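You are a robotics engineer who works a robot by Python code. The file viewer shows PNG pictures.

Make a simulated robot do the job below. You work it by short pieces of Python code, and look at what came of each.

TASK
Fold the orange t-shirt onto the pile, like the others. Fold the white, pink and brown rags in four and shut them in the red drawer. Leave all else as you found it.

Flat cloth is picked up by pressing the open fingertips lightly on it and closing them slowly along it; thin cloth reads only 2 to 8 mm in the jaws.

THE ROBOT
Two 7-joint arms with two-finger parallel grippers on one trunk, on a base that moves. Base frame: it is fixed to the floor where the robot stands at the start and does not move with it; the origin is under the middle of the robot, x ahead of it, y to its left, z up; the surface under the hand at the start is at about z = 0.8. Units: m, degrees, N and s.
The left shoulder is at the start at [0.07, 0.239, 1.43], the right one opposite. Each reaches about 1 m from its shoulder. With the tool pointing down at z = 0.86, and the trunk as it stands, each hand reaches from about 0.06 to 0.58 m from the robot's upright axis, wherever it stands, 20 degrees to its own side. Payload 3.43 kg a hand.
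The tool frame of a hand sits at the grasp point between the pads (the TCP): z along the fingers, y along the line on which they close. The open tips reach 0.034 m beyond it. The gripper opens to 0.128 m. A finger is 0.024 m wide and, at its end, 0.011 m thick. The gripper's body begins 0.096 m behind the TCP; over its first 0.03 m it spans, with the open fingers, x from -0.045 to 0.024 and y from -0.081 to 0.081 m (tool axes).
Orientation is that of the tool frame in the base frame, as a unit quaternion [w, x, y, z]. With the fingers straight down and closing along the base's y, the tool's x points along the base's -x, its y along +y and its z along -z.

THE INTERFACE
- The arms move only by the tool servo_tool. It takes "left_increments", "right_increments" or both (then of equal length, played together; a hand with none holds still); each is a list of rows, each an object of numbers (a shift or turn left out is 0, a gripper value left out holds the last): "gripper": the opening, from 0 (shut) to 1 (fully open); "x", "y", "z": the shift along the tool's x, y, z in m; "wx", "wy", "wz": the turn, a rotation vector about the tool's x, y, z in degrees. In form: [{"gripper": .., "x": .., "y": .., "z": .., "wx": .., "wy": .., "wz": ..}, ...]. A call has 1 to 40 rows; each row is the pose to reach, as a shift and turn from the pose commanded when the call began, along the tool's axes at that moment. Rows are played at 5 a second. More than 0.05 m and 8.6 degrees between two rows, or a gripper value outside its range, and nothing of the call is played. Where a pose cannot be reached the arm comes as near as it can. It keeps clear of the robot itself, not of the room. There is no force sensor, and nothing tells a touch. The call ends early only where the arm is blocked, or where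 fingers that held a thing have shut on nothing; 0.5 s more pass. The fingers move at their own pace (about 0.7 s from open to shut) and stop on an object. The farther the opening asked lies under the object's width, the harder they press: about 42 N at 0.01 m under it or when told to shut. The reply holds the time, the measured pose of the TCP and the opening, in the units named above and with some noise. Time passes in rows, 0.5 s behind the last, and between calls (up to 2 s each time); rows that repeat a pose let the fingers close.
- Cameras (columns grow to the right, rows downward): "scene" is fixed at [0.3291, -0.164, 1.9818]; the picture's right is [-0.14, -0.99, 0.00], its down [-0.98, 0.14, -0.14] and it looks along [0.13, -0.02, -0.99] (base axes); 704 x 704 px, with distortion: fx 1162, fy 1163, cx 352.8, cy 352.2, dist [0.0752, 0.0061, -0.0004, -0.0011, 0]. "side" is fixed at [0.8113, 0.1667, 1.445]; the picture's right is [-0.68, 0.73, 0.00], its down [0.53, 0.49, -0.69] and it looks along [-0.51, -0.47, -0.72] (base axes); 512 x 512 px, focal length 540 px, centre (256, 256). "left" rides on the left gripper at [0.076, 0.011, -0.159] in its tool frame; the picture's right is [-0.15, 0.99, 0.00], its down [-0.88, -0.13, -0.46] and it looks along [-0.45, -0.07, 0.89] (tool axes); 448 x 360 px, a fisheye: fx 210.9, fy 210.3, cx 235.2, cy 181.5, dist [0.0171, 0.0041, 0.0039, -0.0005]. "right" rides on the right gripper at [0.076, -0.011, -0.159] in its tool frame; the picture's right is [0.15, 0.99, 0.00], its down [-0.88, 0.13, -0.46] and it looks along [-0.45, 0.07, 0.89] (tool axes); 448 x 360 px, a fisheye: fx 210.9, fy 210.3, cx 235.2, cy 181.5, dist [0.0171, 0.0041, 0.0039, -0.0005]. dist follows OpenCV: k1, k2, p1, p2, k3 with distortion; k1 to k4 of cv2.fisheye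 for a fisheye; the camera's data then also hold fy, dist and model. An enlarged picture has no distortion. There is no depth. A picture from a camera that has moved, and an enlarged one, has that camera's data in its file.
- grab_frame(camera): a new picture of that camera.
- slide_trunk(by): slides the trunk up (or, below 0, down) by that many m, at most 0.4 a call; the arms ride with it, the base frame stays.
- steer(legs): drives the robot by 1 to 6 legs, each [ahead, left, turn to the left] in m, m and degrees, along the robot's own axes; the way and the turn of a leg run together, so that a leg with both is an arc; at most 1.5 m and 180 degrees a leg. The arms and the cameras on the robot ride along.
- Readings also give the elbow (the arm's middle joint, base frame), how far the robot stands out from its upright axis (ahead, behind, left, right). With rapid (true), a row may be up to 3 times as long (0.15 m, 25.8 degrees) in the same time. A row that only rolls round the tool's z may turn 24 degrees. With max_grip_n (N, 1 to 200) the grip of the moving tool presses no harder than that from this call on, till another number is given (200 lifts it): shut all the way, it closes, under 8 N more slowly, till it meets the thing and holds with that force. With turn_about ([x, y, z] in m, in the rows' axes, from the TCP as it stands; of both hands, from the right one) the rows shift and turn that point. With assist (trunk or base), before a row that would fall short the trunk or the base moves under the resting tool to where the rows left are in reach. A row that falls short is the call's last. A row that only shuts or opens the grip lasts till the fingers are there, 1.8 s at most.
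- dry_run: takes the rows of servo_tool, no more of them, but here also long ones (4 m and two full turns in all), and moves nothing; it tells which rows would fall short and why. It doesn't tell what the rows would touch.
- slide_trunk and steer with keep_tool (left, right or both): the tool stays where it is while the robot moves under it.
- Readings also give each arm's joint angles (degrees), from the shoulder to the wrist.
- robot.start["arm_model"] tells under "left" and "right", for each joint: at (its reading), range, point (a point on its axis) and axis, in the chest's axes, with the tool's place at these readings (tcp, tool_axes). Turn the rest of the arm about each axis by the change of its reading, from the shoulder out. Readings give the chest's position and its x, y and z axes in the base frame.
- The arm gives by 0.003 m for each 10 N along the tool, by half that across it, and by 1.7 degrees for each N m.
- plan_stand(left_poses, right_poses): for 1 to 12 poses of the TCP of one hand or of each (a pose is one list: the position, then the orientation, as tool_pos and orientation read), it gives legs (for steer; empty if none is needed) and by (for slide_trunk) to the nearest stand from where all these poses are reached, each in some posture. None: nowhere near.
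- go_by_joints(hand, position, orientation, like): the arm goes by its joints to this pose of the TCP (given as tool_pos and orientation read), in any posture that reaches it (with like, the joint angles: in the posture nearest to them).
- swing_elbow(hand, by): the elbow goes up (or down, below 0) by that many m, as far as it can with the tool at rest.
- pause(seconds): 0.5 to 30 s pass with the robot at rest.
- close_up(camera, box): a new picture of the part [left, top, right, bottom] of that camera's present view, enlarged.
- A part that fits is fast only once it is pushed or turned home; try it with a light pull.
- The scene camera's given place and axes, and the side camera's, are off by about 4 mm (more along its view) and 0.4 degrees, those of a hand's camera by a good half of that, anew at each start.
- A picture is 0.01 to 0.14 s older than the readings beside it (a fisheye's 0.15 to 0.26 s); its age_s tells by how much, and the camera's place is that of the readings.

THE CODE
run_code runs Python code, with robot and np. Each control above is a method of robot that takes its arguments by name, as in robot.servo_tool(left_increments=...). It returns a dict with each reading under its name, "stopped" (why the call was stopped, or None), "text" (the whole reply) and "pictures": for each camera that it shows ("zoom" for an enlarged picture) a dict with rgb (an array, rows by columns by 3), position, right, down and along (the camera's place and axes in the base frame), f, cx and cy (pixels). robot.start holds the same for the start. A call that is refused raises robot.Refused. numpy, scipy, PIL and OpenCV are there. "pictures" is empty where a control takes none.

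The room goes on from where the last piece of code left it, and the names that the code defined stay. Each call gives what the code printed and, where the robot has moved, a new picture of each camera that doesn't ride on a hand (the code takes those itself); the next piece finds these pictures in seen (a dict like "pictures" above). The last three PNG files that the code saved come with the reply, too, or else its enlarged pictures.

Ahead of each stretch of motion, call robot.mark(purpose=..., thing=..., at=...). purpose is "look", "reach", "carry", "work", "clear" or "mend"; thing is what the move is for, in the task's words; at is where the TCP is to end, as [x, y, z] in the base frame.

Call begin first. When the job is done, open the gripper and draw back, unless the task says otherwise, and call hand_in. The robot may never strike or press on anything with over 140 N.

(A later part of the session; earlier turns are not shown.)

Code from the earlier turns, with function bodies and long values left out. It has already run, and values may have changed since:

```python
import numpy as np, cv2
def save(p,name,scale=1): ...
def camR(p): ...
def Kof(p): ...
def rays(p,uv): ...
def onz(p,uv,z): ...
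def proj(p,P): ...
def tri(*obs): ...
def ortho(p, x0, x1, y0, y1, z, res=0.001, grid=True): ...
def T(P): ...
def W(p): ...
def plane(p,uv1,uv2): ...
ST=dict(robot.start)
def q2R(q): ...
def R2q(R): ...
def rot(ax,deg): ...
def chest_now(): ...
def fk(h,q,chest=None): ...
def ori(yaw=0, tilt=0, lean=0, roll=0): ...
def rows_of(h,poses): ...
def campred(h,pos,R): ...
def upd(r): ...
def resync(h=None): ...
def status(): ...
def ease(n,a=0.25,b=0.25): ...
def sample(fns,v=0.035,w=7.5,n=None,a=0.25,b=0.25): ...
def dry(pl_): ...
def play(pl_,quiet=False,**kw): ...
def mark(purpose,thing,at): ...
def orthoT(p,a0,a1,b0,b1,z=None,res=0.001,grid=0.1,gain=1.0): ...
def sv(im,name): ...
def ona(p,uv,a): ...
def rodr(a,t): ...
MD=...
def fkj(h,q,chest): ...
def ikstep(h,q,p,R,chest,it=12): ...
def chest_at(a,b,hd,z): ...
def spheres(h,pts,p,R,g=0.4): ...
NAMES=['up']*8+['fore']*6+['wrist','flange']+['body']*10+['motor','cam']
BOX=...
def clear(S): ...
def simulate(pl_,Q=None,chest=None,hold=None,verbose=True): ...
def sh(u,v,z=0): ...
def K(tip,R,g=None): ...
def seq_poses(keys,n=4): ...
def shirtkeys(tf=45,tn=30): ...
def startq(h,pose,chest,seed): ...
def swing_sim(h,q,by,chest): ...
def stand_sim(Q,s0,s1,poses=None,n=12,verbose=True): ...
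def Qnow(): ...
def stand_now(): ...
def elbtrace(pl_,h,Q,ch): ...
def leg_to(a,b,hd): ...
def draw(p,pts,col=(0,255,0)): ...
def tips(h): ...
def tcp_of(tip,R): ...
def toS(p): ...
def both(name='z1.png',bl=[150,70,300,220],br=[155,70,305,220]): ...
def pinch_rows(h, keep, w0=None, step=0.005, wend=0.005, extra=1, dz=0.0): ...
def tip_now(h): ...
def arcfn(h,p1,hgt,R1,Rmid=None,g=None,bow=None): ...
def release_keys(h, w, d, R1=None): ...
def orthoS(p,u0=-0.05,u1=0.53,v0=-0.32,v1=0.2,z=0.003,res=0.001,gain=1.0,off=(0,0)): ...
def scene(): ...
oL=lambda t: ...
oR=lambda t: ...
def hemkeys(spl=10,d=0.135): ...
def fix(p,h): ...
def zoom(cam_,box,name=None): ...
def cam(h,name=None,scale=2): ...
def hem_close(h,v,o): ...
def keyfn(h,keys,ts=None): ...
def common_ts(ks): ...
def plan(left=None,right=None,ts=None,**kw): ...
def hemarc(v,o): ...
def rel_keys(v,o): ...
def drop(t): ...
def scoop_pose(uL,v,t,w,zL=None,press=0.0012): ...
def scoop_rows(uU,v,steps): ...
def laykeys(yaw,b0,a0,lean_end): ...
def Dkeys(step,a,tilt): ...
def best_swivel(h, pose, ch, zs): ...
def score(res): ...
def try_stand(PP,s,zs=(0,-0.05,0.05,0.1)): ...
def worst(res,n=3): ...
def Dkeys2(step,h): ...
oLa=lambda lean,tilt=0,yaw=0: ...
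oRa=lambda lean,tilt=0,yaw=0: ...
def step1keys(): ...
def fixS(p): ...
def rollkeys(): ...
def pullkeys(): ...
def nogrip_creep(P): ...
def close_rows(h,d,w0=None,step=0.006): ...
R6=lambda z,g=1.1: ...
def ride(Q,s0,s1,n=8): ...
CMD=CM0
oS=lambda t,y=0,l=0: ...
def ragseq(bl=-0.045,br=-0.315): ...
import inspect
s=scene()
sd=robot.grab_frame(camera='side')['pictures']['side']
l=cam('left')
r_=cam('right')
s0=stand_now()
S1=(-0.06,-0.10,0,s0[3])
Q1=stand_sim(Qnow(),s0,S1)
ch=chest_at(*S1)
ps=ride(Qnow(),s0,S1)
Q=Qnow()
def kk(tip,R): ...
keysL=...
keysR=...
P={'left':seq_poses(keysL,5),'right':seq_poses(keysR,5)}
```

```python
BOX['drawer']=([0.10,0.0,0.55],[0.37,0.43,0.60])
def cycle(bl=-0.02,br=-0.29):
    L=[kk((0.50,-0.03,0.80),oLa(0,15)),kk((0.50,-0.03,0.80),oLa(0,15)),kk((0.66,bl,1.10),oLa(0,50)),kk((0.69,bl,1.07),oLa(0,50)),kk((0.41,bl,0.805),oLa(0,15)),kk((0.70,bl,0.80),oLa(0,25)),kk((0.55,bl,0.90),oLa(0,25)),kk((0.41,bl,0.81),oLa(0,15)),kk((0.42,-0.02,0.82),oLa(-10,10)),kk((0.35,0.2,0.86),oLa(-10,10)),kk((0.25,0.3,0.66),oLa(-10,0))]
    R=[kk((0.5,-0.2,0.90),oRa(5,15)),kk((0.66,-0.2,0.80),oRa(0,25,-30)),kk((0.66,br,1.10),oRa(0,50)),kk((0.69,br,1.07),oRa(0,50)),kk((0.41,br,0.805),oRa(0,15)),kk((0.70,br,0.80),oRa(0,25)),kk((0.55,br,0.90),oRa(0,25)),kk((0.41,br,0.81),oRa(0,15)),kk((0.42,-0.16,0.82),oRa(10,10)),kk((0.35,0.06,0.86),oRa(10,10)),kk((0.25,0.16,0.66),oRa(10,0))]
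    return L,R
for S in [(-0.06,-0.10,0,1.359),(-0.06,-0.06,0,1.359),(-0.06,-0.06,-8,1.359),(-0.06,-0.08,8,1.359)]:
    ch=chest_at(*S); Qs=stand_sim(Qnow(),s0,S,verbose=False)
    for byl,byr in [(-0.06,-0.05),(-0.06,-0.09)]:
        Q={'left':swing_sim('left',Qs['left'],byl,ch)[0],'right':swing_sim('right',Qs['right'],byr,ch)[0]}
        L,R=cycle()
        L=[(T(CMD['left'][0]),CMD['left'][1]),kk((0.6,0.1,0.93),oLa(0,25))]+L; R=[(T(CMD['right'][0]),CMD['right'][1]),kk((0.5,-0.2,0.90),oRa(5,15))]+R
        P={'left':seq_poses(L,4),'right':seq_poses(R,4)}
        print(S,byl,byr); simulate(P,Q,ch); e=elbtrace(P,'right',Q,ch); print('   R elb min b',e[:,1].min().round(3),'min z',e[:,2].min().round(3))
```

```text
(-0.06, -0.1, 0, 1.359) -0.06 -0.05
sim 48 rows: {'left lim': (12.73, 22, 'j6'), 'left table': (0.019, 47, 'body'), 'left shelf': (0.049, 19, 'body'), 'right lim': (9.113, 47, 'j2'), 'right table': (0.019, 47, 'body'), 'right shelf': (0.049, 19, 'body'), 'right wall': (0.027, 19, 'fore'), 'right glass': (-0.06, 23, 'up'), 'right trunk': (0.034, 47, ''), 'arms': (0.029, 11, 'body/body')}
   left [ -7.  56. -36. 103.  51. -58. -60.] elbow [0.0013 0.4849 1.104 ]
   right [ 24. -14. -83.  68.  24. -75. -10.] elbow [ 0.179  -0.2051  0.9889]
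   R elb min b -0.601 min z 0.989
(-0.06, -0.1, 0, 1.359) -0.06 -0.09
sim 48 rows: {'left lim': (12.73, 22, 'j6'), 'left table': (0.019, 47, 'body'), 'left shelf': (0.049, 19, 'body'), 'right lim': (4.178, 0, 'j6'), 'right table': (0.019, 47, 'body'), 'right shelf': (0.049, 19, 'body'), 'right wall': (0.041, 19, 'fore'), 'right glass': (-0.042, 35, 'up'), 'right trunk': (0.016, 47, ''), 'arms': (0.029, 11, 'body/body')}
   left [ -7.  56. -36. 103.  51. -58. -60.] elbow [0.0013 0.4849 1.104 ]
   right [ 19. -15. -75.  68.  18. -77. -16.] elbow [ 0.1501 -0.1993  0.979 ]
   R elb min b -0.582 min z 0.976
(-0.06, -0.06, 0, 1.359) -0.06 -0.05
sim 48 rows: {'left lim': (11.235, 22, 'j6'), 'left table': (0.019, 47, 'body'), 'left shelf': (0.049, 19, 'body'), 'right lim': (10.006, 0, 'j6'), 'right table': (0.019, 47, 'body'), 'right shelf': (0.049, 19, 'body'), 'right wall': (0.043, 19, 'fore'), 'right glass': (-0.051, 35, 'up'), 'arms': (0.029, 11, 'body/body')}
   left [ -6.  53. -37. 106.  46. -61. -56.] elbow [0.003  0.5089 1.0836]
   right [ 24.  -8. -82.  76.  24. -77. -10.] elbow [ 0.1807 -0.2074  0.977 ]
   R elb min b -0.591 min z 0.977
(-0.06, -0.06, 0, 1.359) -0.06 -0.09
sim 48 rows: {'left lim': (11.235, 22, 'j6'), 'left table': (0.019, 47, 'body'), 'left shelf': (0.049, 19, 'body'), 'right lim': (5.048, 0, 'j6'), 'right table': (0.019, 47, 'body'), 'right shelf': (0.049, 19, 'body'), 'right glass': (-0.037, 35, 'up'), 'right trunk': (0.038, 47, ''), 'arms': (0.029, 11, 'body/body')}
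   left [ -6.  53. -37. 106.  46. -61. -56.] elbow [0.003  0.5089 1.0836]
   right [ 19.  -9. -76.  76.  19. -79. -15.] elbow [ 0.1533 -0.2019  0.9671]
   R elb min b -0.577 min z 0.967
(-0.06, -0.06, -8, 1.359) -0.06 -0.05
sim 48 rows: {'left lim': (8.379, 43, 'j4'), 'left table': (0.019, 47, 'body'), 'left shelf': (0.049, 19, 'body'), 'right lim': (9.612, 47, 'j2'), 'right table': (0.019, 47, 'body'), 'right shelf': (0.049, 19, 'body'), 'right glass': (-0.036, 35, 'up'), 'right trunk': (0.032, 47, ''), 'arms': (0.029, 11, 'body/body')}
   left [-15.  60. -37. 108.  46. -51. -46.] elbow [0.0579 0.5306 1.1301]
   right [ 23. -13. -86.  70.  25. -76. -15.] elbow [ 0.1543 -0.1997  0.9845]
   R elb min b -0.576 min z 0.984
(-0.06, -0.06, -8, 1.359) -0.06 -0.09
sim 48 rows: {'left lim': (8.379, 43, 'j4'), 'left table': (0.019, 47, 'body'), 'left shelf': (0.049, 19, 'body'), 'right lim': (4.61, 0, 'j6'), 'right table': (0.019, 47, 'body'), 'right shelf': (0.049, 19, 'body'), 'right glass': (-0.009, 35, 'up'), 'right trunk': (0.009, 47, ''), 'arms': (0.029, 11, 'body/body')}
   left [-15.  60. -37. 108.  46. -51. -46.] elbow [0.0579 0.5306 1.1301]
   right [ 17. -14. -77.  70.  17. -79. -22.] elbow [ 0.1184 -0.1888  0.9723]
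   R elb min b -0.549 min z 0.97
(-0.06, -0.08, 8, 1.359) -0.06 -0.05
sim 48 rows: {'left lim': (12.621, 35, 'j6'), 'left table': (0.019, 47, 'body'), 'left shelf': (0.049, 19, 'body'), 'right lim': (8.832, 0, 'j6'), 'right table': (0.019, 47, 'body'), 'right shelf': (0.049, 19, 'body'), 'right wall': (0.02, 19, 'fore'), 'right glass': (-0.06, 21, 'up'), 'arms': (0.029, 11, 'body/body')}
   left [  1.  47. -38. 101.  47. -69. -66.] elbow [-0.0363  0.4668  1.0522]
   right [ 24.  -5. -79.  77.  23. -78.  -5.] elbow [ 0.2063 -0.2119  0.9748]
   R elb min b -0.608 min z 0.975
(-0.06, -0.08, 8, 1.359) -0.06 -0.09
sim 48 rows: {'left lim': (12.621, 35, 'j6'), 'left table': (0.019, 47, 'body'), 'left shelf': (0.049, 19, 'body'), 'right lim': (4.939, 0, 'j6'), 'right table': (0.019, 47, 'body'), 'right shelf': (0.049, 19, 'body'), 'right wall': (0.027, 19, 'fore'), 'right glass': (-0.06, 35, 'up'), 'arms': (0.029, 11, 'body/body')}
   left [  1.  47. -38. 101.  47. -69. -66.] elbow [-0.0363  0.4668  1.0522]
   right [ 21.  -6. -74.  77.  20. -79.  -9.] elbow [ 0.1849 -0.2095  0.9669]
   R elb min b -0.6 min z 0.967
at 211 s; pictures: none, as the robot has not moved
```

```python
import time, itertools
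def cyc2(bl=-0.01,br=-0.28):
    fl=[kk((0.72,0.28,0.90),oS(40,0,-15)),kk((0.85,0.31,0.80),oS(45,0,-10)),kk((0.78,0.1,0.86),oS(35,-20)),kk((0.78,-0.12,0.86),oS(35,-50))]
    L=[kk((0.50,-0.03,0.82),oLa(0,15)),kk((0.66,bl,1.10),oLa(0,50)),kk((0.69,bl,1.07),oLa(0,50)),kk((0.41,bl,0.805),oLa(0,15)),kk((0.70,bl,0.80),oLa(0,25)),kk((0.55,bl,0.90),oLa(0,25)),kk((0.41,bl,0.81),oLa(0,15)),kk((0.42,-0.01,0.82),oLa(-10,10)),kk((0.33,0.2,0.86),oLa(-10,10)),kk((0.24,0.3,0.66),oLa(-10,0))]
    R=[kk((0.66,-0.2,0.80),oRa(0,25,-30)),kk((0.66,br,1.10),oRa(0,50)),kk((0.69,br,1.07),oRa(0,50)),kk((0.41,br,0.805),oRa(0,15)),kk((0.70,br,0.80),oRa(0,25)),kk((0.55,br,0.90),oRa(0,25)),kk((0.41,br,0.81),oRa(0,15)),kk((0.42,-0.15,0.82),oRa(10,10)),kk((0.33,0.06,0.86),oRa(10,10)),kk((0.24,0.16,0.66),oRa(10,0))]
    hd=[kk((0.33,0.217,0.84),oLa(0,15)),kk((0.342,0.217,0.705),oLa(0,15)),kk((0.1,0.217,0.705),oLa(0,0)),kk((0.3,0.25,0.88),oLa(0,15)),kk((0.55,0.28,0.96),oS(30,-45))]
    return hd+fl+L,R
def score1(h,keys,q,ch,n=3):
    P={h:seq_poses(keys,n)}; res={}; q=np.array(q,float); c=T(ch[0])
    def put(k,v,i):
        if k not in res or v<res[k][0]: res[k]=(round(float(v),3),i//n)
    for i,(p,R,g) in enumerate(P[h]):
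        q,pts,e=ikstep(h,q,p,R,ch,it=20); put('ik',0.05-e*10,i)
        m=np.minimum(q-MD[h]['rng'][:,0],MD[h]['rng'][:,1]-q); put('lim',m.min()/200,i)
        S=spheres(h,pts,p,R); cl=clear(S)
        for k in('wall','glass','bench','earm','shelf','brace'): put(k,cl[k][0],i)
        Sx=S[5:]; put('trunk',(np.linalg.norm(Sx[:,:2]-c[:2],axis=1)-Sx[:,3]-0.14).min(),i)
    k=min(res,key=lambda k:res[k][0]); return res[k][0],k,res[k][1]
L,R=cyc2(); t0=time.time(); out=[]
for S in itertools.product([-0.07,-0.02],[-0.04,0.03,0.10],[-27,-15,-5],[1.359]):
    ch=chest_at(*S); Qs=stand_sim(Qnow(),s0,S,verbose=False,n=5); b={}
    for h,keys,bys in(('left',L,(0,-0.06,-0.12)),('right',R,(0,-0.05,-0.09))):
        b[h]=max((score1(h,[(T(CMD[h][0]),CMD[h][1])]+keys,swing_sim(h,Qs[h],by,ch)[0] if by else Qs[h],ch)+(by,) for by in bys))
    print(S,b)
print(time.time()-t0)
```

```text
(-0.07, -0.04, -27, 1.359) {'left': (-0.591, 'ik', 3, -0.06), 'right': (-0.405, 'ik', 9, -0.05)}
(-0.07, -0.04, -15, 1.359) {'left': (-0.484, 'ik', 3, 0), 'right': (-0.003, 'trunk', 9, -0.09)}
(-0.07, -0.04, -5, 1.359) {'left': (-0.368, 'ik', 3, -0.06), 'right': (-0.007, 'glass', 6, -0.09)}
(-0.07, 0.03, -27, 1.359) {'left': (-1.22, 'ik', 3, 0), 'right': (-3.841, 'ik', 8, -0.09)}
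(-0.07, 0.03, -15, 1.359) {'left': (-0.548, 'ik', 3, -0.12), 'right': (0.034, 'trunk', 9, -0.09)}
(-0.07, 0.03, -5, 1.359) {'left': (-0.42, 'ik', 3, 0), 'right': (0.018, 'glass', 6, -0.09)}
(-0.07, 0.1, -27, 1.359) {'left': (-0.729, 'ik', 3, 0), 'right': (-0.08, 'ik', 4, 0)}
(-0.07, 0.1, -15, 1.359) {'left': (-0.582, 'ik', 3, 0), 'right': (0.049, 'ik', 4, -0.09)}
(-0.07, 0.1, -5, 1.359) {'left': (-0.227, 'ik', 8, 0), 'right': (0.048, 'ik', 3, -0.09)}
(-0.02, -0.04, -27, 1.359) {'left': (-0.814, 'ik', 17, 0), 'right': (-0.008, 'trunk', 9, -0.05)}
(-0.02, -0.04, -15, 1.359) {'left': (-0.664, 'ik', 3, 0), 'right': (-0.008, 'glass', 6, -0.09)}
(-0.02, -0.04, -5, 1.359) {'left': (-0.543, 'ik', 3, -0.12), 'right': (-0.037, 'glass', 6, -0.09)}
(-0.02, 0.03, -27, 1.359) {'left': (-1.467, 'ik', 3, 0), 'right': (0.012, 'trunk', 9, -0.05)}
(-0.02, 0.03, -15, 1.359) {'left': (-1.299, 'ik', 3, 0), 'right': (0.016, 'trunk', 9, -0.09)}
(-0.02, 0.03, -5, 1.359) {'left': (-0.601, 'ik', 3, 0), 'right': (-0.01, 'glass', 6, -0.09)}
(-0.02, 0.1, -27, 1.359) {'left': (-1.531, 'ik', 3, 0), 'right': (0.034, 'trunk', 9, 0)}
(-0.02, 0.1, -15, 1.359) {'left': (-0.768, 'ik', 3, 0), 'right': (0.033, 'trunk', 9, -0.05)}
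(-0.02, 0.1, -5, 1.359) {'left': (-0.625, 'ik', 3, 0), 'right': (0.032, 'glass', 6, -0.09)}
8.30504035949707
at 211 s; pictures: none, as the robot has not moved
```

```python
p,Rr,pts,J=fkj('left',[0,60,-60,144,0,0,0],chest_now()); print('min sh-wr',np.linalg.norm(pts[1]-pts[5]),'wr-tcp',np.linalg.norm(p-pts[5]), 'up',np.linalg.norm(pts[1]-pts[3]),'fore',np.linalg.norm(pts[3]-pts[5]))
L,R=cyc2(); Lr=L[4:]
for S in itertools.product([-0.07,-0.03],[0.03,0.07,0.11],[-18,-10,-2],[1.359,1.40]):
    ch=chest_at(*S); Qs=stand_sim(Qnow(),s0,S,verbose=False,n=5); b={}
    for h,keys,bys in(('left',Lr,(0,-0.06,-0.12)),('right',R,(0,-0.05,-0.09))):
        b[h]=[(score1(h,[(T(CMD[h][0]),CMD[h][1])]+keys,swing_sim(h,Qs[h],by,ch)[0] if by else Qs[h],ch)) for by in bys]
    print(S,b)
```

```text
min sh-wr 0.31101330215794876 wr-tcp 0.23854917818739657 up 0.42963140788886484 fore 0.3381478186681571
(-0.07, 0.03, -18, 1.359) {'left': [(-0.323, 'ik', 13), (-0.323, 'ik', 13), (-0.323, 'ik', 13)], 'right': [(0.006, 'glass', 6), (0.026, 'glass', 6), (0.025, 'trunk', 9)]}
(-0.07, 0.03, -18, 1.4) {'left': [(0.009, 'shelf', 4), (0.009, 'shelf', 4), (0.009, 'shelf', 4)], 'right': [(0.015, 'glass', 6), (0.035, 'glass', 6), (0.014, 'trunk', 9)]}
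(-0.07, 0.03, -10, 1.359) {'left': [(0.009, 'shelf', 4), (0.009, 'shelf', 4), (0.009, 'shelf', 4)], 'right': [(-0.007, 'glass', 6), (0.009, 'glass', 6), (0.034, 'glass', 6)]}
(-0.07, 0.03, -10, 1.4) {'left': [(0.009, 'shelf', 4), (0.009, 'shelf', 4), (0.009, 'shelf', 4)], 'right': [(0.002, 'glass', 6), (0.017, 'glass', 6), (0.036, 'trunk', 9)]}
(-0.07, 0.03, -2, 1.359) {'left': [(-4.249, 'ik', 13), (-4.284, 'ik', 13), (-4.361, 'ik', 13)], 'right': [(-0.017, 'glass', 6), (-0.007, 'glass', 6), (0.009, 'glass', 6)]}
(-0.07, 0.03, -2, 1.4) {'left': [(-0.322, 'ik', 4), (-0.312, 'ik', 4), (-0.295, 'ik', 4)], 'right': [(-0.008, 'glass', 3), (0.002, 'glass', 6), (0.023, 'glass', 6)]}
(-0.07, 0.07, -18, 1.359) {'left': [(-0.398, 'ik', 13), (-0.399, 'ik', 13), (-0.399, 'ik', 13)], 'right': [(0.028, 'glass', 6), (0.048, 'ik', 4), (0.043, 'trunk', 9)]}
(-0.07, 0.07, -18, 1.4) {'left': [(0.009, 'shelf', 4), (0.009, 'shelf', 4), (0.009, 'shelf', 4)], 'right': [(0.037, 'glass', 6), (0.048, 'ik', 3), (0.034, 'trunk', 9)]}
(-0.07, 0.07, -10, 1.359) {'left': [(0.009, 'shelf', 4), (0.009, 'shelf', 4), (0.009, 'shelf', 4)], 'right': [(0.015, 'glass', 6), (0.029, 'glass', 6), (0.049, 'ik', 4)]}
(-0.07, 0.07, -10, 1.4) {'left': [(-0.056, 'ik', 4), (-0.058, 'ik', 4), (-0.059, 'ik', 4)], 'right': [(0.024, 'glass', 6), (0.039, 'glass', 6), (0.048, 'ik', 3)]}
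(-0.07, 0.07, -2, 1.359) {'left': [(-0.224, 'ik', 4), (-0.224, 'ik', 4), (-0.224, 'ik', 4)], 'right': [(0.005, 'glass', 6), (0.014, 'glass', 6), (0.03, 'glass', 6)]}
(-0.07, 0.07, -2, 1.4) {'left': [(-3.876, 'ik', 13), (-0.386, 'ik', 4), (-0.391, 'ik', 4)], 'right': [(0.014, 'glass', 3), (0.024, 'glass', 6), (0.041, 'glass', 6)]}
(-0.07, 0.11, -18, 1.359) {'left': [(-0.465, 'ik', 13), (-0.465, 'ik', 13), (-0.466, 'ik', 13)], 'right': [(0.048, 'ik', 3), (0.048, 'ik', 3), (0.049, 'ik', 4)]}
(-0.07, 0.11, -18, 1.4) {'left': [(0.009, 'shelf', 4), (0.009, 'shelf', 4), (0.009, 'shelf', 4)], 'right': [(0.048, 'ik', 3), (0.048, 'ik', 3), (0.048, 'ik', 3)]}
(-0.07, 0.11, -10, 1.359) {'left': [(-0.061, 'ik', 4), (-0.061, 'ik', 4), (-0.061, 'ik', 4)], 'right': [(0.04, 'glass', 6), (0.048, 'ik', 3), (0.048, 'ik', 3)]}
(-0.07, 0.11, -10, 1.4) {'left': [(-0.221, 'ik', 4), (-0.22, 'ik', 4), (-0.22, 'ik', 4)], 'right': [(0.048, 'ik', 3), (0.048, 'ik', 3), (0.048, 'ik', 3)]}
(-0.07, 0.11, -2, 1.359) {'left': [(-0.43, 'ik', 4), (-0.39, 'ik', 4), (-0.39, 'ik', 4)], 'right': [(0.031, 'glass', 6), (0.038, 'glass', 6), (0.049, 'ik', 8)]}
(-0.07, 0.11, -2, 1.4) {'left': [(-0.616, 'ik', 4), (-0.573, 'ik', 4), (-0.54, 'ik', 4)], 'right': [(0.04, 'glass', 3), (0.048, 'ik', 3), (0.048, 'ik', 3)]}
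(-0.03, 0.03, -18, 1.359) {'left': [(-0.808, 'ik', 13), (-0.808, 'ik', 13), (-0.808, 'ik', 13)], 'right': [(-0.007, 'glass', 6), (0.011, 'glass', 6), (0.013, 'trunk', 9)]}
(-0.03, 0.03, -18, 1.4) {'left': [(-0.297, 'ik', 13), (-0.297, 'ik', 13), (-0.297, 'ik', 13)], 'right': [(0.002, 'glass', 6), (0.02, 'glass', 6), (-0.004, 'trunk', 9)]}
(-0.03, 0.03, -10, 1.359) {'left': [(-0.356, 'ik', 13), (-0.356, 'ik', 13), (-0.356, 'ik', 13)], 'right': [(-0.019, 'glass', 6), (-0.006, 'glass', 6), (0.009, 'glass', 6)]}
(-0.03, 0.03, -10, 1.4) {'left': [(0.009, 'shelf', 4), (0.009, 'shelf', 4), (0.009, 'shelf', 4)], 'right': [(-0.01, 'glass', 3), (0.004, 'glass', 6), (0.012, 'trunk', 9)]}
(-0.03, 0.03, -2, 1.359) {'left': [(0.009, 'shelf', 4), (0.009, 'shelf', 4), (0.009, 'shelf', 4)], 'right': [(-0.027, 'glass', 6), (-0.02, 'glass', 6), (-0.012, 'glass', 6)]}
(-0.03, 0.03, -2, 1.4) {'left': [(0.009, 'shelf', 4), (0.009, 'shelf', 4), (0.009, 'shelf', 4)], 'right': [(-0.02, 'glass', 3), (-0.011, 'glass', 3), (0.007, 'glass', 6)]}
(-0.03, 0.07, -18, 1.359) {'left': [(-0.397, 'ik', 13), (-0.397, 'ik', 13), (-0.397, 'ik', 13)], 'right': [(0.015, 'glass', 6), (0.033, 'glass', 6), (0.025, 'trunk', 9)]}
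(-0.03, 0.07, -18, 1.4) {'left': [(-0.372, 'ik', 13), (-0.371, 'ik', 13), (-0.371, 'ik', 13)], 'right': [(0.024, 'glass', 6), (0.036, 'trunk', 9), (0.012, 'trunk', 9)]}
(-0.03, 0.07, -10, 1.359) {'left': [(-0.429, 'ik', 13), (-0.429, 'ik', 13), (-0.487, 'ik', 13)], 'right': [(0.003, 'glass', 6), (0.016, 'glass', 6), (0.031, 'glass', 6)]}
(-0.03, 0.07, -10, 1.4) {'left': [(0.009, 'shelf', 4), (0.009, 'shelf', 4), (0.009, 'shelf', 4)], 'right': [(0.011, 'glass', 3), (0.025, 'glass', 6), (0.026, 'trunk', 9)]}
(-0.03, 0.07, -2, 1.359) {'left': [(0.005, 'earm', 14), (0.009, 'shelf', 4), (0.009, 'shelf', 4)], 'right': [(-0.006, 'glass', 3), (0.001, 'glass', 6), (0.01, 'glass', 6)]}
(-0.03, 0.07, -2, 1.4) {'left': [(-0.038, 'ik', 4), (-0.038, 'ik', 4), (-0.054, 'ik', 4)], 'right': [(0.002, 'glass', 3), (0.01, 'glass', 3), (0.026, 'glass', 6)]}
(-0.03, 0.11, -18, 1.359) {'left': [(-0.468, 'ik', 13), (-0.468, 'ik', 13), (-0.468, 'ik', 13)], 'right': [(0.04, 'glass', 6), (0.041, 'trunk', 9), (0.036, 'trunk', 9)]}
(-0.03, 0.11, -18, 1.4) {'left': [(0.009, 'shelf', 4), (0.009, 'shelf', 4), (0.009, 'shelf', 4)], 'right': [(0.041, 'trunk', 9), (0.041, 'trunk', 9), (0.027, 'trunk', 9)]}
(-0.03, 0.11, -10, 1.359) {'left': [(-0.492, 'ik', 13), (-0.492, 'ik', 13), (-0.493, 'ik', 13)], 'right': [(0.028, 'glass', 6), (0.04, 'glass', 6), (0.04, 'trunk', 9)]}
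(-0.03, 0.11, -10, 1.4) {'left': [(0.009, 'shelf', 4), (0.009, 'shelf', 4), (0.009, 'shelf', 4)], 'right': [(0.037, 'glass', 3), (0.04, 'trunk', 9), (0.039, 'trunk', 9)]}
(-0.03, 0.11, -2, 1.359) {'left': [(-0.105, 'ik', 4), (-0.061, 'ik', 4), (-0.063, 'ik', 4)], 'right': [(0.02, 'glass', 3), (0.026, 'glass', 6), (0.037, 'glass', 6)]}
(-0.03, 0.11, -2, 1.4) {'left': [(-0.217, 'ik', 4), (-0.231, 'ik', 4), (-0.217, 'ik', 4)], 'right': [(0.027, 'glass', 3), (0.035, 'glass', 3), (0.04, 'trunk', 9)]}
at 211 s; pictures: none, as the robot has not moved
```

```python
for z in (1.359,1.40):
    S1=(-0.07,0.10,-18,z); ch=chest_at(*S1); ps=ride(Qnow(),s0,S1); print({h:T(ps[h][0]) for h in ps})
    keysL=[(T(ps['left'][0]),ps['left'][1]),kk((0.40,0.27,0.94),oLa(0,18,4)),kk((0.33,0.225,0.86),oLa(0,15)),kk((0.315,0.217,0.80),oLa(0,15)),kk((0.342,0.217,0.705),oLa(0,15)),kk((0.2,0.217,0.705),oLa(0,8)),kk((0.08,0.217,0.705),oLa(0,0)),kk((0.10,0.217,0.80),oLa(0,0)),kk((0.3,0.25,0.84),oLa(0,5)),kk((0.45,0.33,0.95),oLa(0,15))]
    P={'left':seq_poses(keysL,5)}
    Q2,_=simulate(P,Qnow(),ch); print(elbtrace(P,'left',Qnow(),ch)[4::5]); print('shoulder',T(fkj('left',Q2['left'],ch)[2][1]))
```

```text
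ride {}
{'left': array([0.5045, 0.348 , 0.9907]), 'right': array([0.3944, 0.0969, 0.9957])}
sim 45 rows: {'left ik': (-0.039, 35, ''), 'left lim': (3.071, 42, 'j4'), 'left table': (0.028, 19, 'body'), 'left pile': (0.042, 19, 'body'), 'left bench': (0.04, 29, 'up'), 'left earm': (0.039, 37, 'up'), 'left trunk': (-0.03, 29, '')}
   left [ 34.  73. -56. 138.  50. -85. -10.] elbow [0.2885 0.6569 1.2426]
[[0.3072 0.5975 1.1517]
 [0.2905 0.561  1.0935]
 [0.268  0.5574 1.073 ]
 [0.2577 0.5462 1.0569]
 [0.205  0.5507 1.0331]
 [0.155  0.5482 1.0146]
 [0.1734 0.5397 1.0139]
 [0.2801 0.5912 1.1166]
 [0.2885 0.6569 1.2426]]
shoulder [0.0685 0.3068 1.3594]
ride {}
{'left': array([0.5045, 0.348 , 1.0317]), 'right': array([0.3944, 0.0969, 1.0367])}
sim 45 rows: {'left ik': (-0.009, 4, ''), 'left lim': (3.431, 2, 'j4'), 'left table': (0.028, 19, 'body'), 'left pile': (0.042, 19, 'body'), 'left earm': (0.044, 36, 'up'), 'left trunk': (-0.03, 29, '')}
   left [ 23.  69. -49. 135.  45. -84. -13.] elbow [0.2739 0.6519 1.2476]
[[0.2841 0.6013 1.1737]
 [0.254  0.5659 1.1122]
 [0.2327 0.5568 1.0919]
 [0.2257 0.5378 1.074 ]
 [0.1699 0.5475 1.0593]
 [0.1207 0.5483 1.0489]
 [0.1402 0.5557 1.0576]
 [0.2449 0.5891 1.1288]
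 [0.2739 0.6519 1.2476]]
shoulder [0.0685 0.3068 1.4004]
at 211 s; pictures: none, as the robot has not moved
```

```python
for z in (1.359,1.40):
    S1=(-0.07,0.10,-18,z); ch=chest_at(*S1); ps=ride(Qnow(),s0,S1)
    for ln in (0,15):
        keysR=[(T(ps['right'][0]),ps['right'][1]),kk((0.35,0.17,0.90),oRa(ln,15,4)),kk((0.318,0.217,0.80),oRa(ln,15)),kk((0.342,0.217,0.705),oRa(ln,15)),kk((0.2,0.217,0.705),oRa(ln,8)),kk((0.08,0.217,0.705),oRa(ln,0)),kk((0.10,0.217,0.81),oRa(ln,0)),kk((0.3,0.0,0.88),oRa(ln,5)),kk((0.45,-0.25,0.93),oRa(0,15))]
        P={'right':seq_poses(keysR,5)}
        Q2,_=simulate(P,Qnow(),ch); print(elbtrace(P,'right',Qnow(),ch)[4::5].round(2).tolist())
```

```text
ride {}
sim 40 rows: {'right lim': (5.133, 30, 'j6'), 'right table': (0.028, 14, 'body'), 'right pile': (0.042, 14, 'body'), 'right trunk': (-0.034, 24, '')}
   right [ 61.  41. -77. 110.  56. -82. -41.] elbow [ 0.1319 -0.4853  1.1964]
[[0.27, -0.17, 1.11], [0.23, -0.12, 1.06], [0.2, -0.11, 1.04], [0.16, -0.12, 1.0], [0.11, -0.12, 0.98], [0.14, -0.11, 1.0], [0.21, -0.33, 1.09], [0.13, -0.49, 1.2]]
sim 40 rows: {'right table': (0.029, 14, 'body'), 'right pile': (0.042, 14, 'body'), 'right trunk': (-0.046, 24, '')}
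   right [ 60.  40. -75. 110.  56. -82. -41.] elbow [ 0.1307 -0.4841  1.1925]
[[0.23, -0.22, 1.08], [0.19, -0.18, 1.03], [0.17, -0.16, 1.01], [0.12, -0.18, 0.98], [0.07, -0.18, 0.96], [0.11, -0.17, 0.97], [0.16, -0.38, 1.09], [0.13, -0.48, 1.19]]
ride {}
sim 40 rows: {'right lim': (9.575, 14, 'j2'), 'right table': (0.028, 14, 'body'), 'right pile': (0.042, 14, 'body'), 'right trunk': (-0.039, 24, '')}
   right [ 59.  40. -81. 107.  53. -76. -40.] elbow [ 0.1306 -0.4812  1.2277]
[[0.25, -0.17, 1.13], [0.21, -0.12, 1.08], [0.19, -0.1, 1.07], [0.14, -0.12, 1.03], [0.09, -0.12, 1.01], [0.13, -0.12, 1.03], [0.19, -0.33, 1.12], [0.13, -0.48, 1.23]]
sim 40 rows: {'right table': (0.029, 14, 'body'), 'right pile': (0.042, 14, 'body'), 'right trunk': (-0.048, 24, '')}
   right [ 58.  40. -79. 107.  53. -77. -41.] elbow [ 0.1285 -0.4797  1.2224]
[[0.22, -0.22, 1.1], [0.17, -0.17, 1.05], [0.16, -0.15, 1.04], [0.1, -0.18, 1.01], [0.06, -0.18, 0.99], [0.09, -0.18, 1.01], [0.15, -0.38, 1.12], [0.13, -0.48, 1.22]]
at 211 s; pictures: none, as the robot has not moved
```

```python
mark('reach','red drawer',(0.308,0.217,0.835))
r=robot.steer(legs=[leg_to(-0.07,0.10,-18)]); upd(r); resync()
r=robot.slide_trunk(by=0.035); upd(r); resync(); status()
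gh=0.026/0.128
P=plan(right=[K((0.35,0.17,0.90),oRa(5,15,4),0.04/0.128),K((0.318,0.217,0.805),oRa(5,15),gh)])
Q,res=simulate(P); r=dry(P)
```

```text
t 213.6 stopped None robot [-0.069   0.0982] -17.6 chest z 1.3936
  left tcp [0.5089 0.3575 1.0246] cmd [0.5089 0.3575 1.0246] rerr 0.0 w 0.03 elb [0.257  0.6769 1.275 ] [20.1, 74.7, -44.2, 135.6, 33.5, -74.3, -0.6]
  right tcp [0.4003 0.0982 1.0292] cmd [0.4003 0.0982 1.0292] rerr 0.0 w 0.0633 elb [ 0.277  -0.2617  1.175 ] [58.4, 4.5, -77.7, 108.7, 57.4, -95.5, -20.7]
sim 9 rows: {}
   right [ 40.  -8. -99.  95.  26. -88.  -2.] elbow [ 0.2084 -0.1392  1.0702]
9 rows: every row is in reach
at 214 s; pictures: scene, side
```

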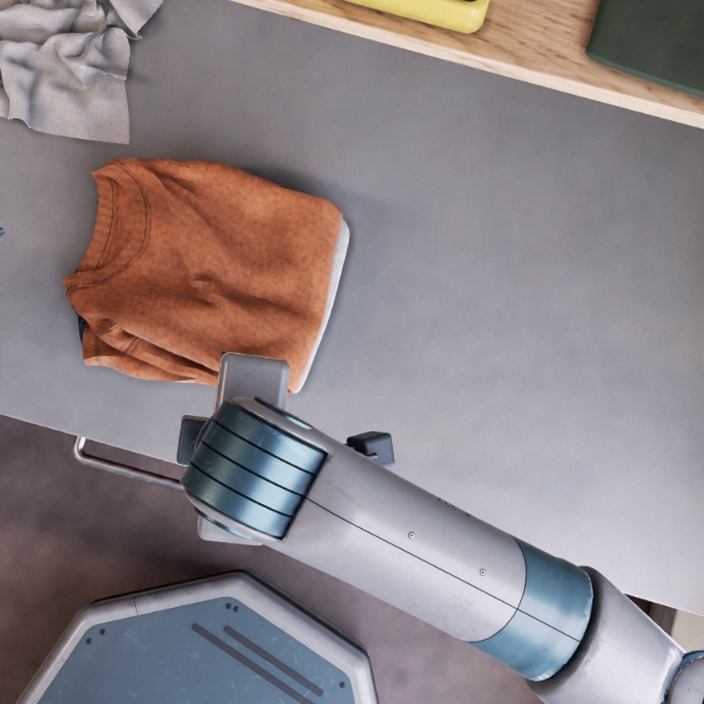

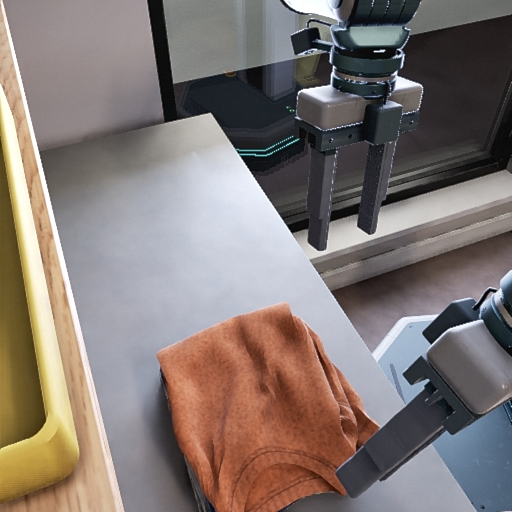

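```python
sH=fixS(s)
r=play(P)
c=cam('right','c.png'); 
hb=W([[0.338,0.145,0.72],[0.338,0.289,0.72],[0.338,0.217,0.72]]); print(proj(c,hb), proj(sH,hb))
im=cv2.resize(c['rgb'],None,fx=3,fy=3,interpolation=cv2.INTER_CUBIC)
for u,v in proj(c,hb): cv2.circle(im,(int(u*3+1),int(v*3+1)),3,(0,255,0),-1)
sv(im,'c.png')
```

```text
t 216.0 stopped None robot [-0.069   0.0982] -17.6 chest z 1.3936
  left tcp [0.5084 0.3573 1.0253] cmd [0.5089 0.3575 1.0246] rerr 0.0 w 0.03 elb [0.2574 0.676  1.275 ] [20.2, 74.6, -44.2, 135.7, 33.5, -74.5, -0.6]
  right tcp [0.3092 0.2199 0.8387] cmd [0.3092 0.2199 0.8382] rerr 0.2 w 0.0274 elb [ 0.2072 -0.1374  1.069 ] [39.9, -8.4, -98.7, 94.0, 25.8, -88.1, -2.3]
[[245.5057  76.4258]
 [232.0669 174.6758]
 [238.209  129.245 ]] [[205.7591 490.927 ]
 [ 77.3637 454.4995]
 [141.5692 472.6716]]
at 216 s; pictures: scene, side, c.png
```

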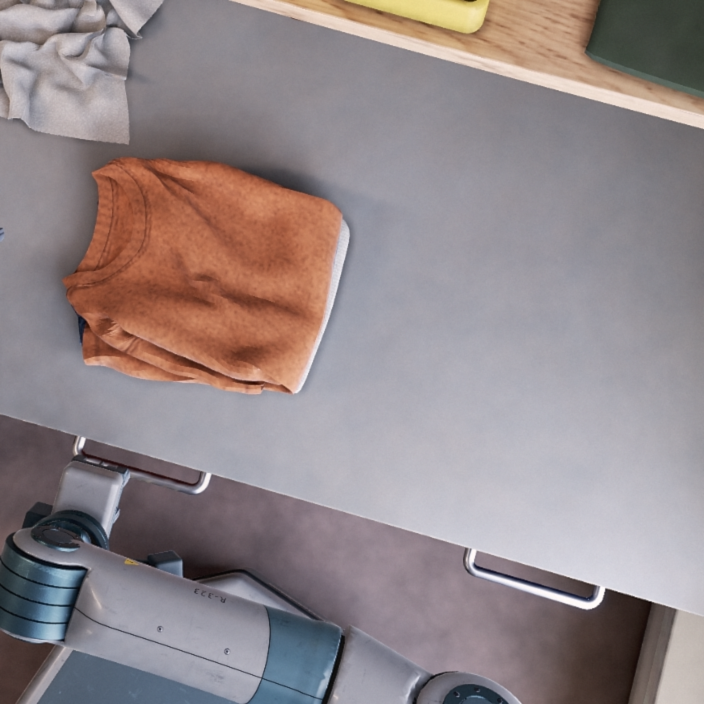

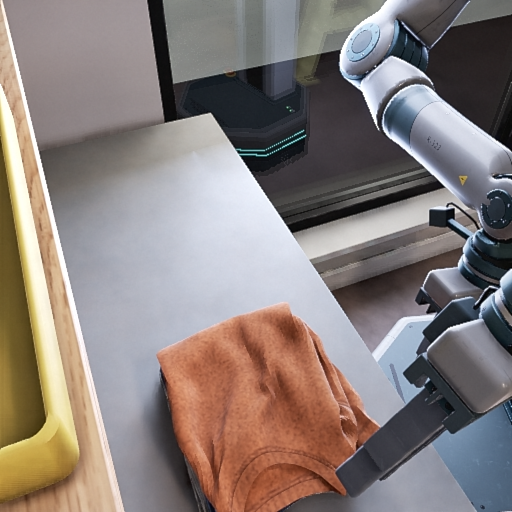

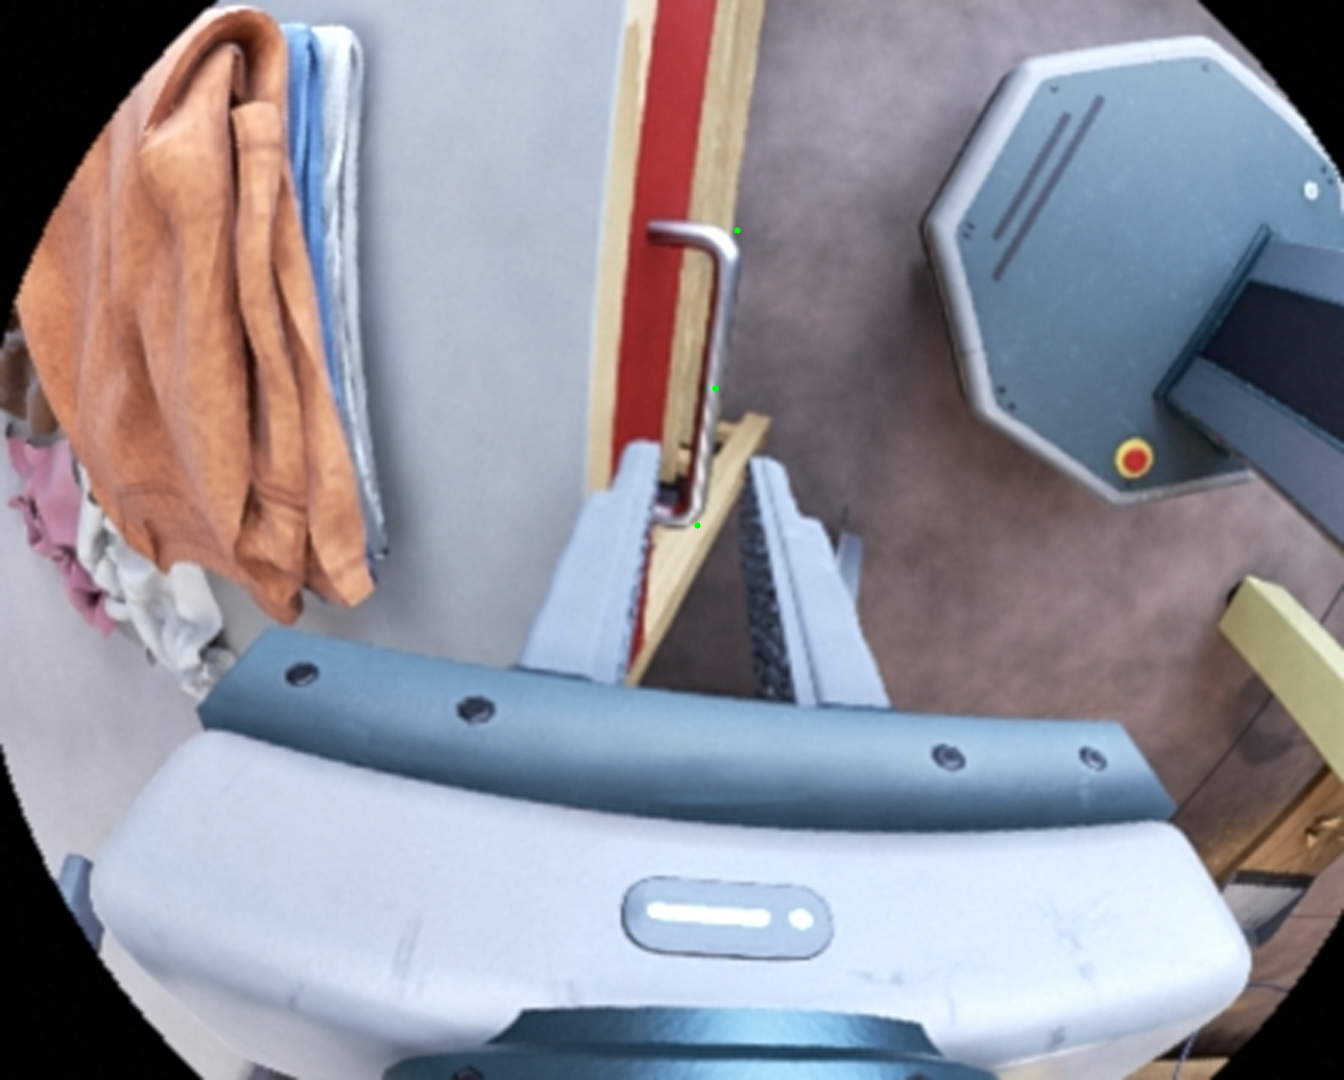

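```python
for uv in [(650,231),(728,255),(716,388),(700,500)]:
    print(T(onz(c,[[(uv[0]-1)/3,(uv[1]-1)/3]],0.72)))
for uv in [(642,150),(700,150),(625,350),(672,350)]:
    print(ona(c,[[(uv[0]-1)/3,(uv[1]-1)/3]],0.372))
X,e=tri((c,((724-1)/3,(240-1)/3)),(sH,(202,488))); print(T(X),e)
```

```text
[[0.3765 0.1503 0.72  ]]
[[0.3406 0.1562 0.72  ]]
[[0.3379 0.2166 0.72  ]]
[[0.3383 0.2747 0.72  ]]
[[0.372  0.1163 0.7506]]
[[0.372  0.1095 0.6753]]
[[0.372  0.1986 0.7483]]
[[0.372  0.2129 0.6825]]
[0.3402 0.1487 0.732 ] [0.0004545632352823058, 0.0004545632352822833]
at 216 s; pictures: none, as the robot has not moved
```

```python
Rh=oRa(5,15)
mark('reach','red drawer',tcp_of((0.343,0.217,0.703),Rh))
P=plan(right=[K((0.343,0.217,0.703),Rh,gh)],v=0.025,b=0.5); P['right']+= [(P['right'][-1][0],Rh,0.0)]
r=play(P)
if not r['stopped'] and 0.005<ST['right_width']<0.016:
    mark('work','red drawer',tcp_of((0.123,0.217,0.703),Rh))
    P=plan(right=[K((0.123,0.217,0.703),Rh,0.0)],v=0.02,a=0.3,b=0.3)
    Q,res=simulate(P); d=dry(P)
    if 'every row' in d['text']: r=play(P)
c=cam('right','c.png')
```

```text
t 218.0 stopped None robot [-0.0689  0.0982] -17.6 chest z 1.3938
  left tcp [0.5085 0.3574 1.0252] cmd [0.5089 0.3575 1.0246] rerr 0.0 w 0.03 elb [0.2574 0.676  1.275 ] [20.2, 74.6, -44.2, 135.6, 33.5, -74.5, -0.6]
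  right tcp [0.3339 0.2198 0.7369] cmd [0.3342 0.2199 0.7362] rerr 1.1 w 0.0118 elb [ 0.187  -0.1168  1.055 ] [36.3, -10.4, -102.1, 74.8, 23.5, -71.7, -7.6]
sim 15 rows: {'right lim': (13.652, 0, 'j2'), 'right table': (0.028, 0, 'body'), 'right pile': (0.044, 0, 'body'), 'right trunk': (-0.066, 14, '')}
   right [  23.   -3. -114.   97.    6.  -87.    9.] elbow [ 0.0872 -0.1377  0.9969]
15 rows: every row is in reach
t 221.4 stopped None robot [-0.0689  0.0982] -17.6 chest z 1.3938
  left tcp [0.5087 0.3576 1.025 ] cmd [0.5089 0.3575 1.0246] rerr 0.0 w 0.03 elb [0.2574 0.676  1.275 ] [20.2, 74.6, -44.2, 135.7, 33.5, -74.5, -0.6]
  right tcp [0.12   0.2204 0.7368] cmd [0.1142 0.2199 0.7362] rerr 1.6 w 0.0118 elb [ 0.09  -0.135  0.997] [22.9, -4.3, -114.3, 95.4, 5.7, -87.1, 8.7]
at 221 s; pictures: scene, side, c.png
```

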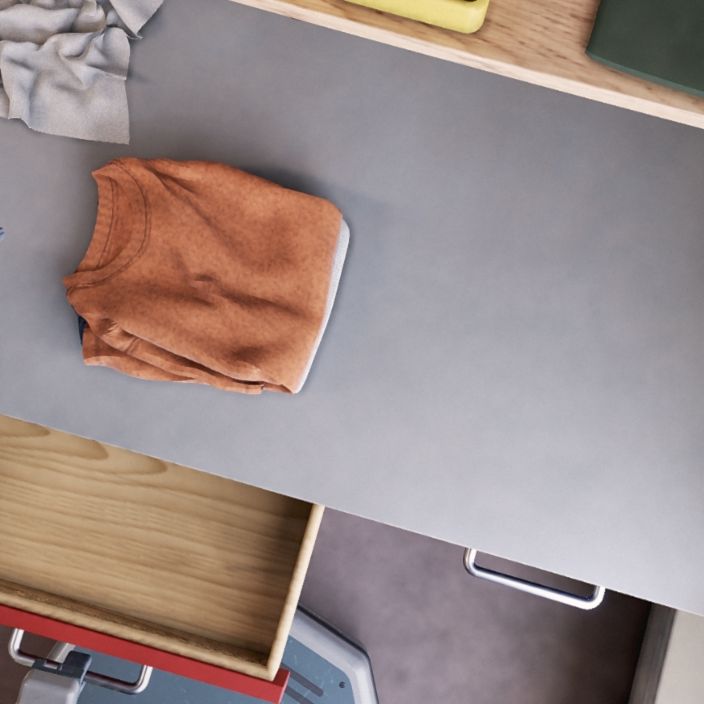

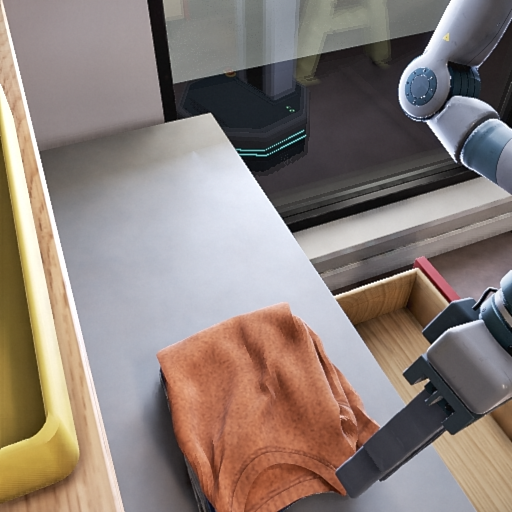

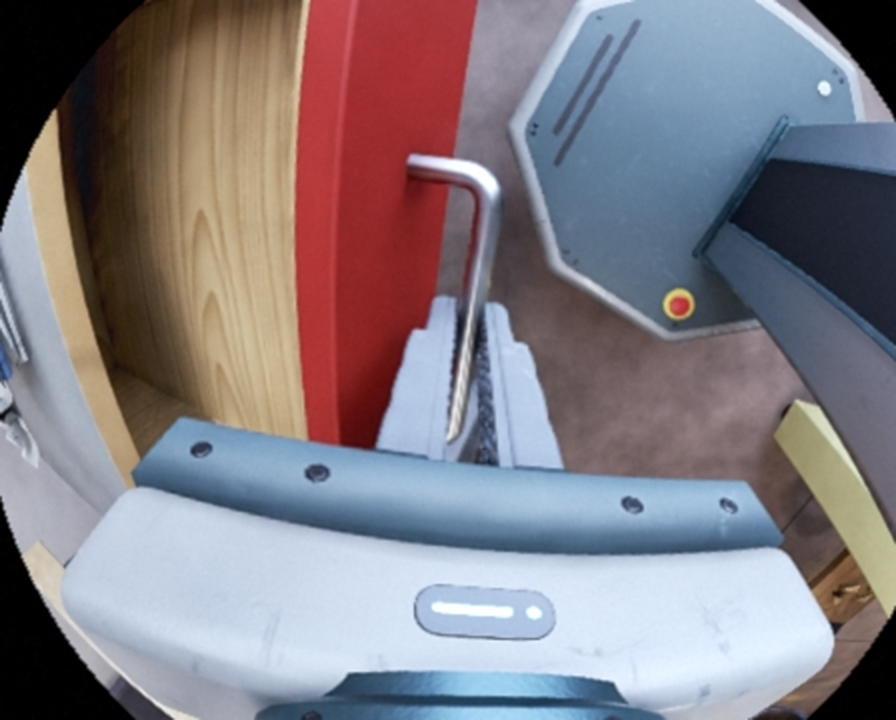

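```python
zs=fixS(zoom('scene',[200,480,400,704],'z1.png')); zd=zoom('side',[310,235,490,415],'z2.png')
zr=zoom('right',[0,0,220,260],'z3.png'); print(zs['rgb'].shape,zd['rgb'].shape,zr['rgb'].shape)
```

```text
(704, 704, 3) (512, 512, 3) (448, 448, 3)
at 221 s; pictures: z1.png, z2.png, z3.png
```

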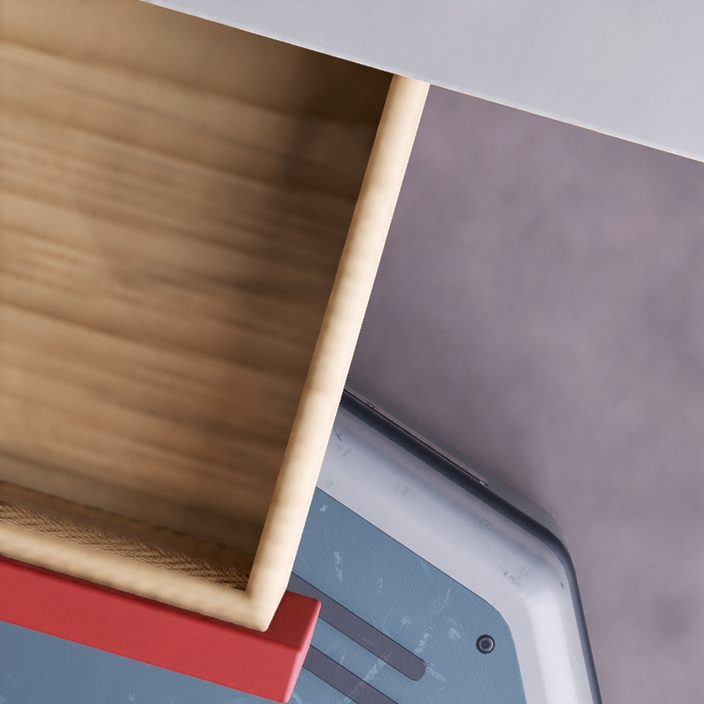

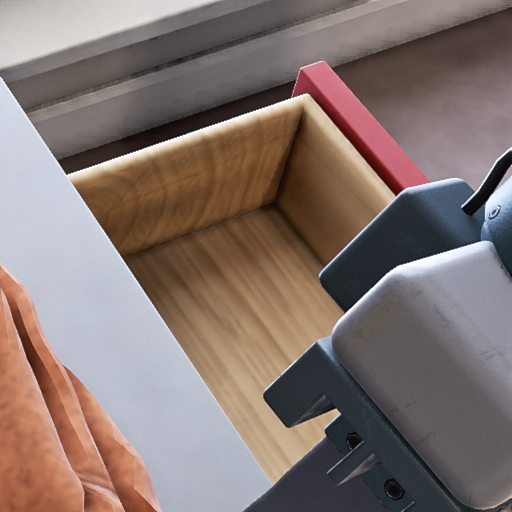

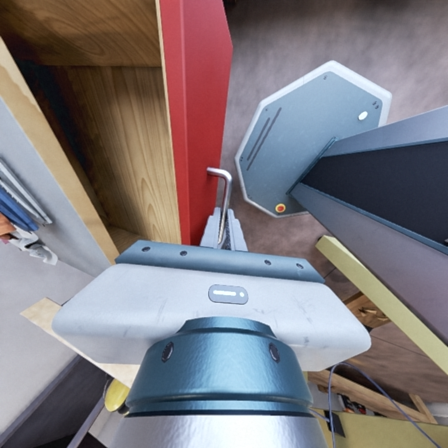

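```python
X,e=tri((zs,(247,596)),(zd,(303,108))); Xt=T(X); print('inner top corner',Xt,e)
X2,e=tri((zs,(285,702)),(zd,(323,61))); print('front outer top corner',T(X2),e)
print('floor corner',ona(zd,[[275,203]],Xt[0]))
print('floor/right wall (hand cam)',T(onz(zr,[[160,66],[50,66]],0.68)), 'left', T(onz(zr,[[108,226],[135,236]],0.68)))
print('rim right',T(onz(zs,[[393,74],[247,596]],Xt[2])))
```

```text
inner top corner [0.1858 0.0268 0.7684] [0.0012576404214837077, 0.001257640421483731]
front outer top corner [0.1591 0.0056 0.7775] [0.0013725364587398752, 0.0013725364587398583]
floor corner [[0.1858 0.027  0.6789]]
floor/right wall (hand cam) [[0.2623 0.0312 0.68  ]
 [0.5048 0.0323 0.68  ]] left [[0.5837 0.4158 0.68  ]
 [0.4526 0.4172 0.68  ]]
rim right [[0.3568 0.0286 0.7684]
 [0.1848 0.0276 0.7684]]
at 221 s; pictures: none, as the robot has not moved
```

```python
mark('work','red drawer',tcp_of((0.060,0.217,0.703),oRa(5,3)))
P=plan(right=[K((0.058,0.217,0.703),oRa(5,3),0.0)],n=9,a=0.3,b=0.3)
Q,res=simulate(P); d=dry(P)
P1={'right':P['right'][:3]}; P2={'right':P['right'][3:]}
r=play(P1)
dev=T(ST['right_tool_pos'])[0]-T(CMD['right'][0])[0]; print('dev',dev)
if dev<0.0095 and not r['stopped']: r=play(P2)
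```

```text
sim 9 rows: {'right trunk': (-0.077, 8, '')}
   right [  20.   -2. -112.   99.   16.  -88.    7.] elbow [ 0.0708 -0.1404  0.9907]
9 rows: every row is in reach
t 222.6 stopped None robot [-0.0689  0.0982] -17.6 chest z 1.3938
  left tcp [0.5089 0.3575 1.0249] cmd [0.5089 0.3575 1.0246] rerr 0.0 w 0.03 elb [0.2574 0.676  1.275 ] [20.2, 74.6, -44.2, 135.6, 33.5, -74.5, -0.6]
  right tcp [0.1032 0.2204 0.7374] cmd [0.0975 0.2198 0.7365] rerr 1.5 w 0.0118 elb [ 0.0842 -0.1343  0.995 ] [22.0, -4.1, -113.5, 96.1, 8.5, -87.8, 7.8]
dev 0.005705588269908371
t 224.1 stopped None robot [-0.0689  0.0982] -17.6 chest z 1.3937
  left tcp [0.5089 0.3575 1.025 ] cmd [0.5089 0.3575 1.0246] rerr 0.0 w 0.03 elb [0.2574 0.676  1.275 ] [20.2, 74.6, -44.2, 135.6, 33.5, -74.5, -0.6]
  right tcp [0.0623 0.2205 0.7385] cmd [0.0562 0.2198 0.7373] rerr 1.5 w 0.0118 elb [ 0.0693 -0.1377  0.989 ] [19.9, -3.1, -111.9, 97.6, 14.4, -88.3, 6.3]
at 224 s; pictures: scene, side
```

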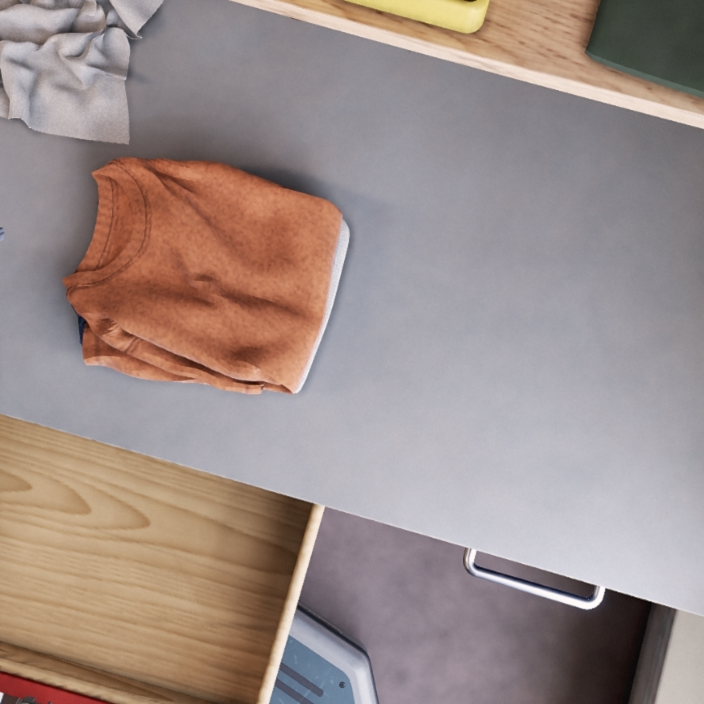

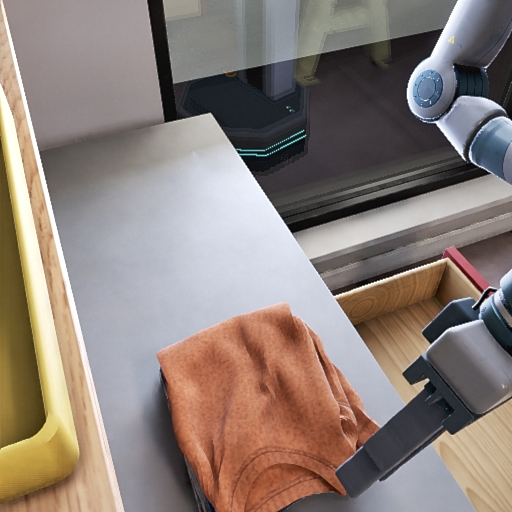

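```python
BOX['drawerF']=([0.058,0.0,0.66],[0.126,0.44,0.78]); BOX['drawerR']=([0.1,0.012,0.66],[0.37,0.028,0.77]); BOX['drawerL']=([0.1,0.415,0.66],[0.37,0.43,0.77]); BOX['drawer']=([0.1,0.0,0.66],[0.37,0.43,0.68])
zs=fixS(zoom('scene',[0,0,230,230])); lc=cam('left')
a=orthoT(zs,0.58,0.86,0.24,0.50,z=0.803,res=0.0004,grid=0.05); 
b=orthoT(lc,0.55,1.05,0.05,0.6,z=0.805,res=0.0007,grid=0.05)
sv(a,'a.png'); sv(b,'b.png')
```

```text
at 224 s; pictures: a.png, b.png
```

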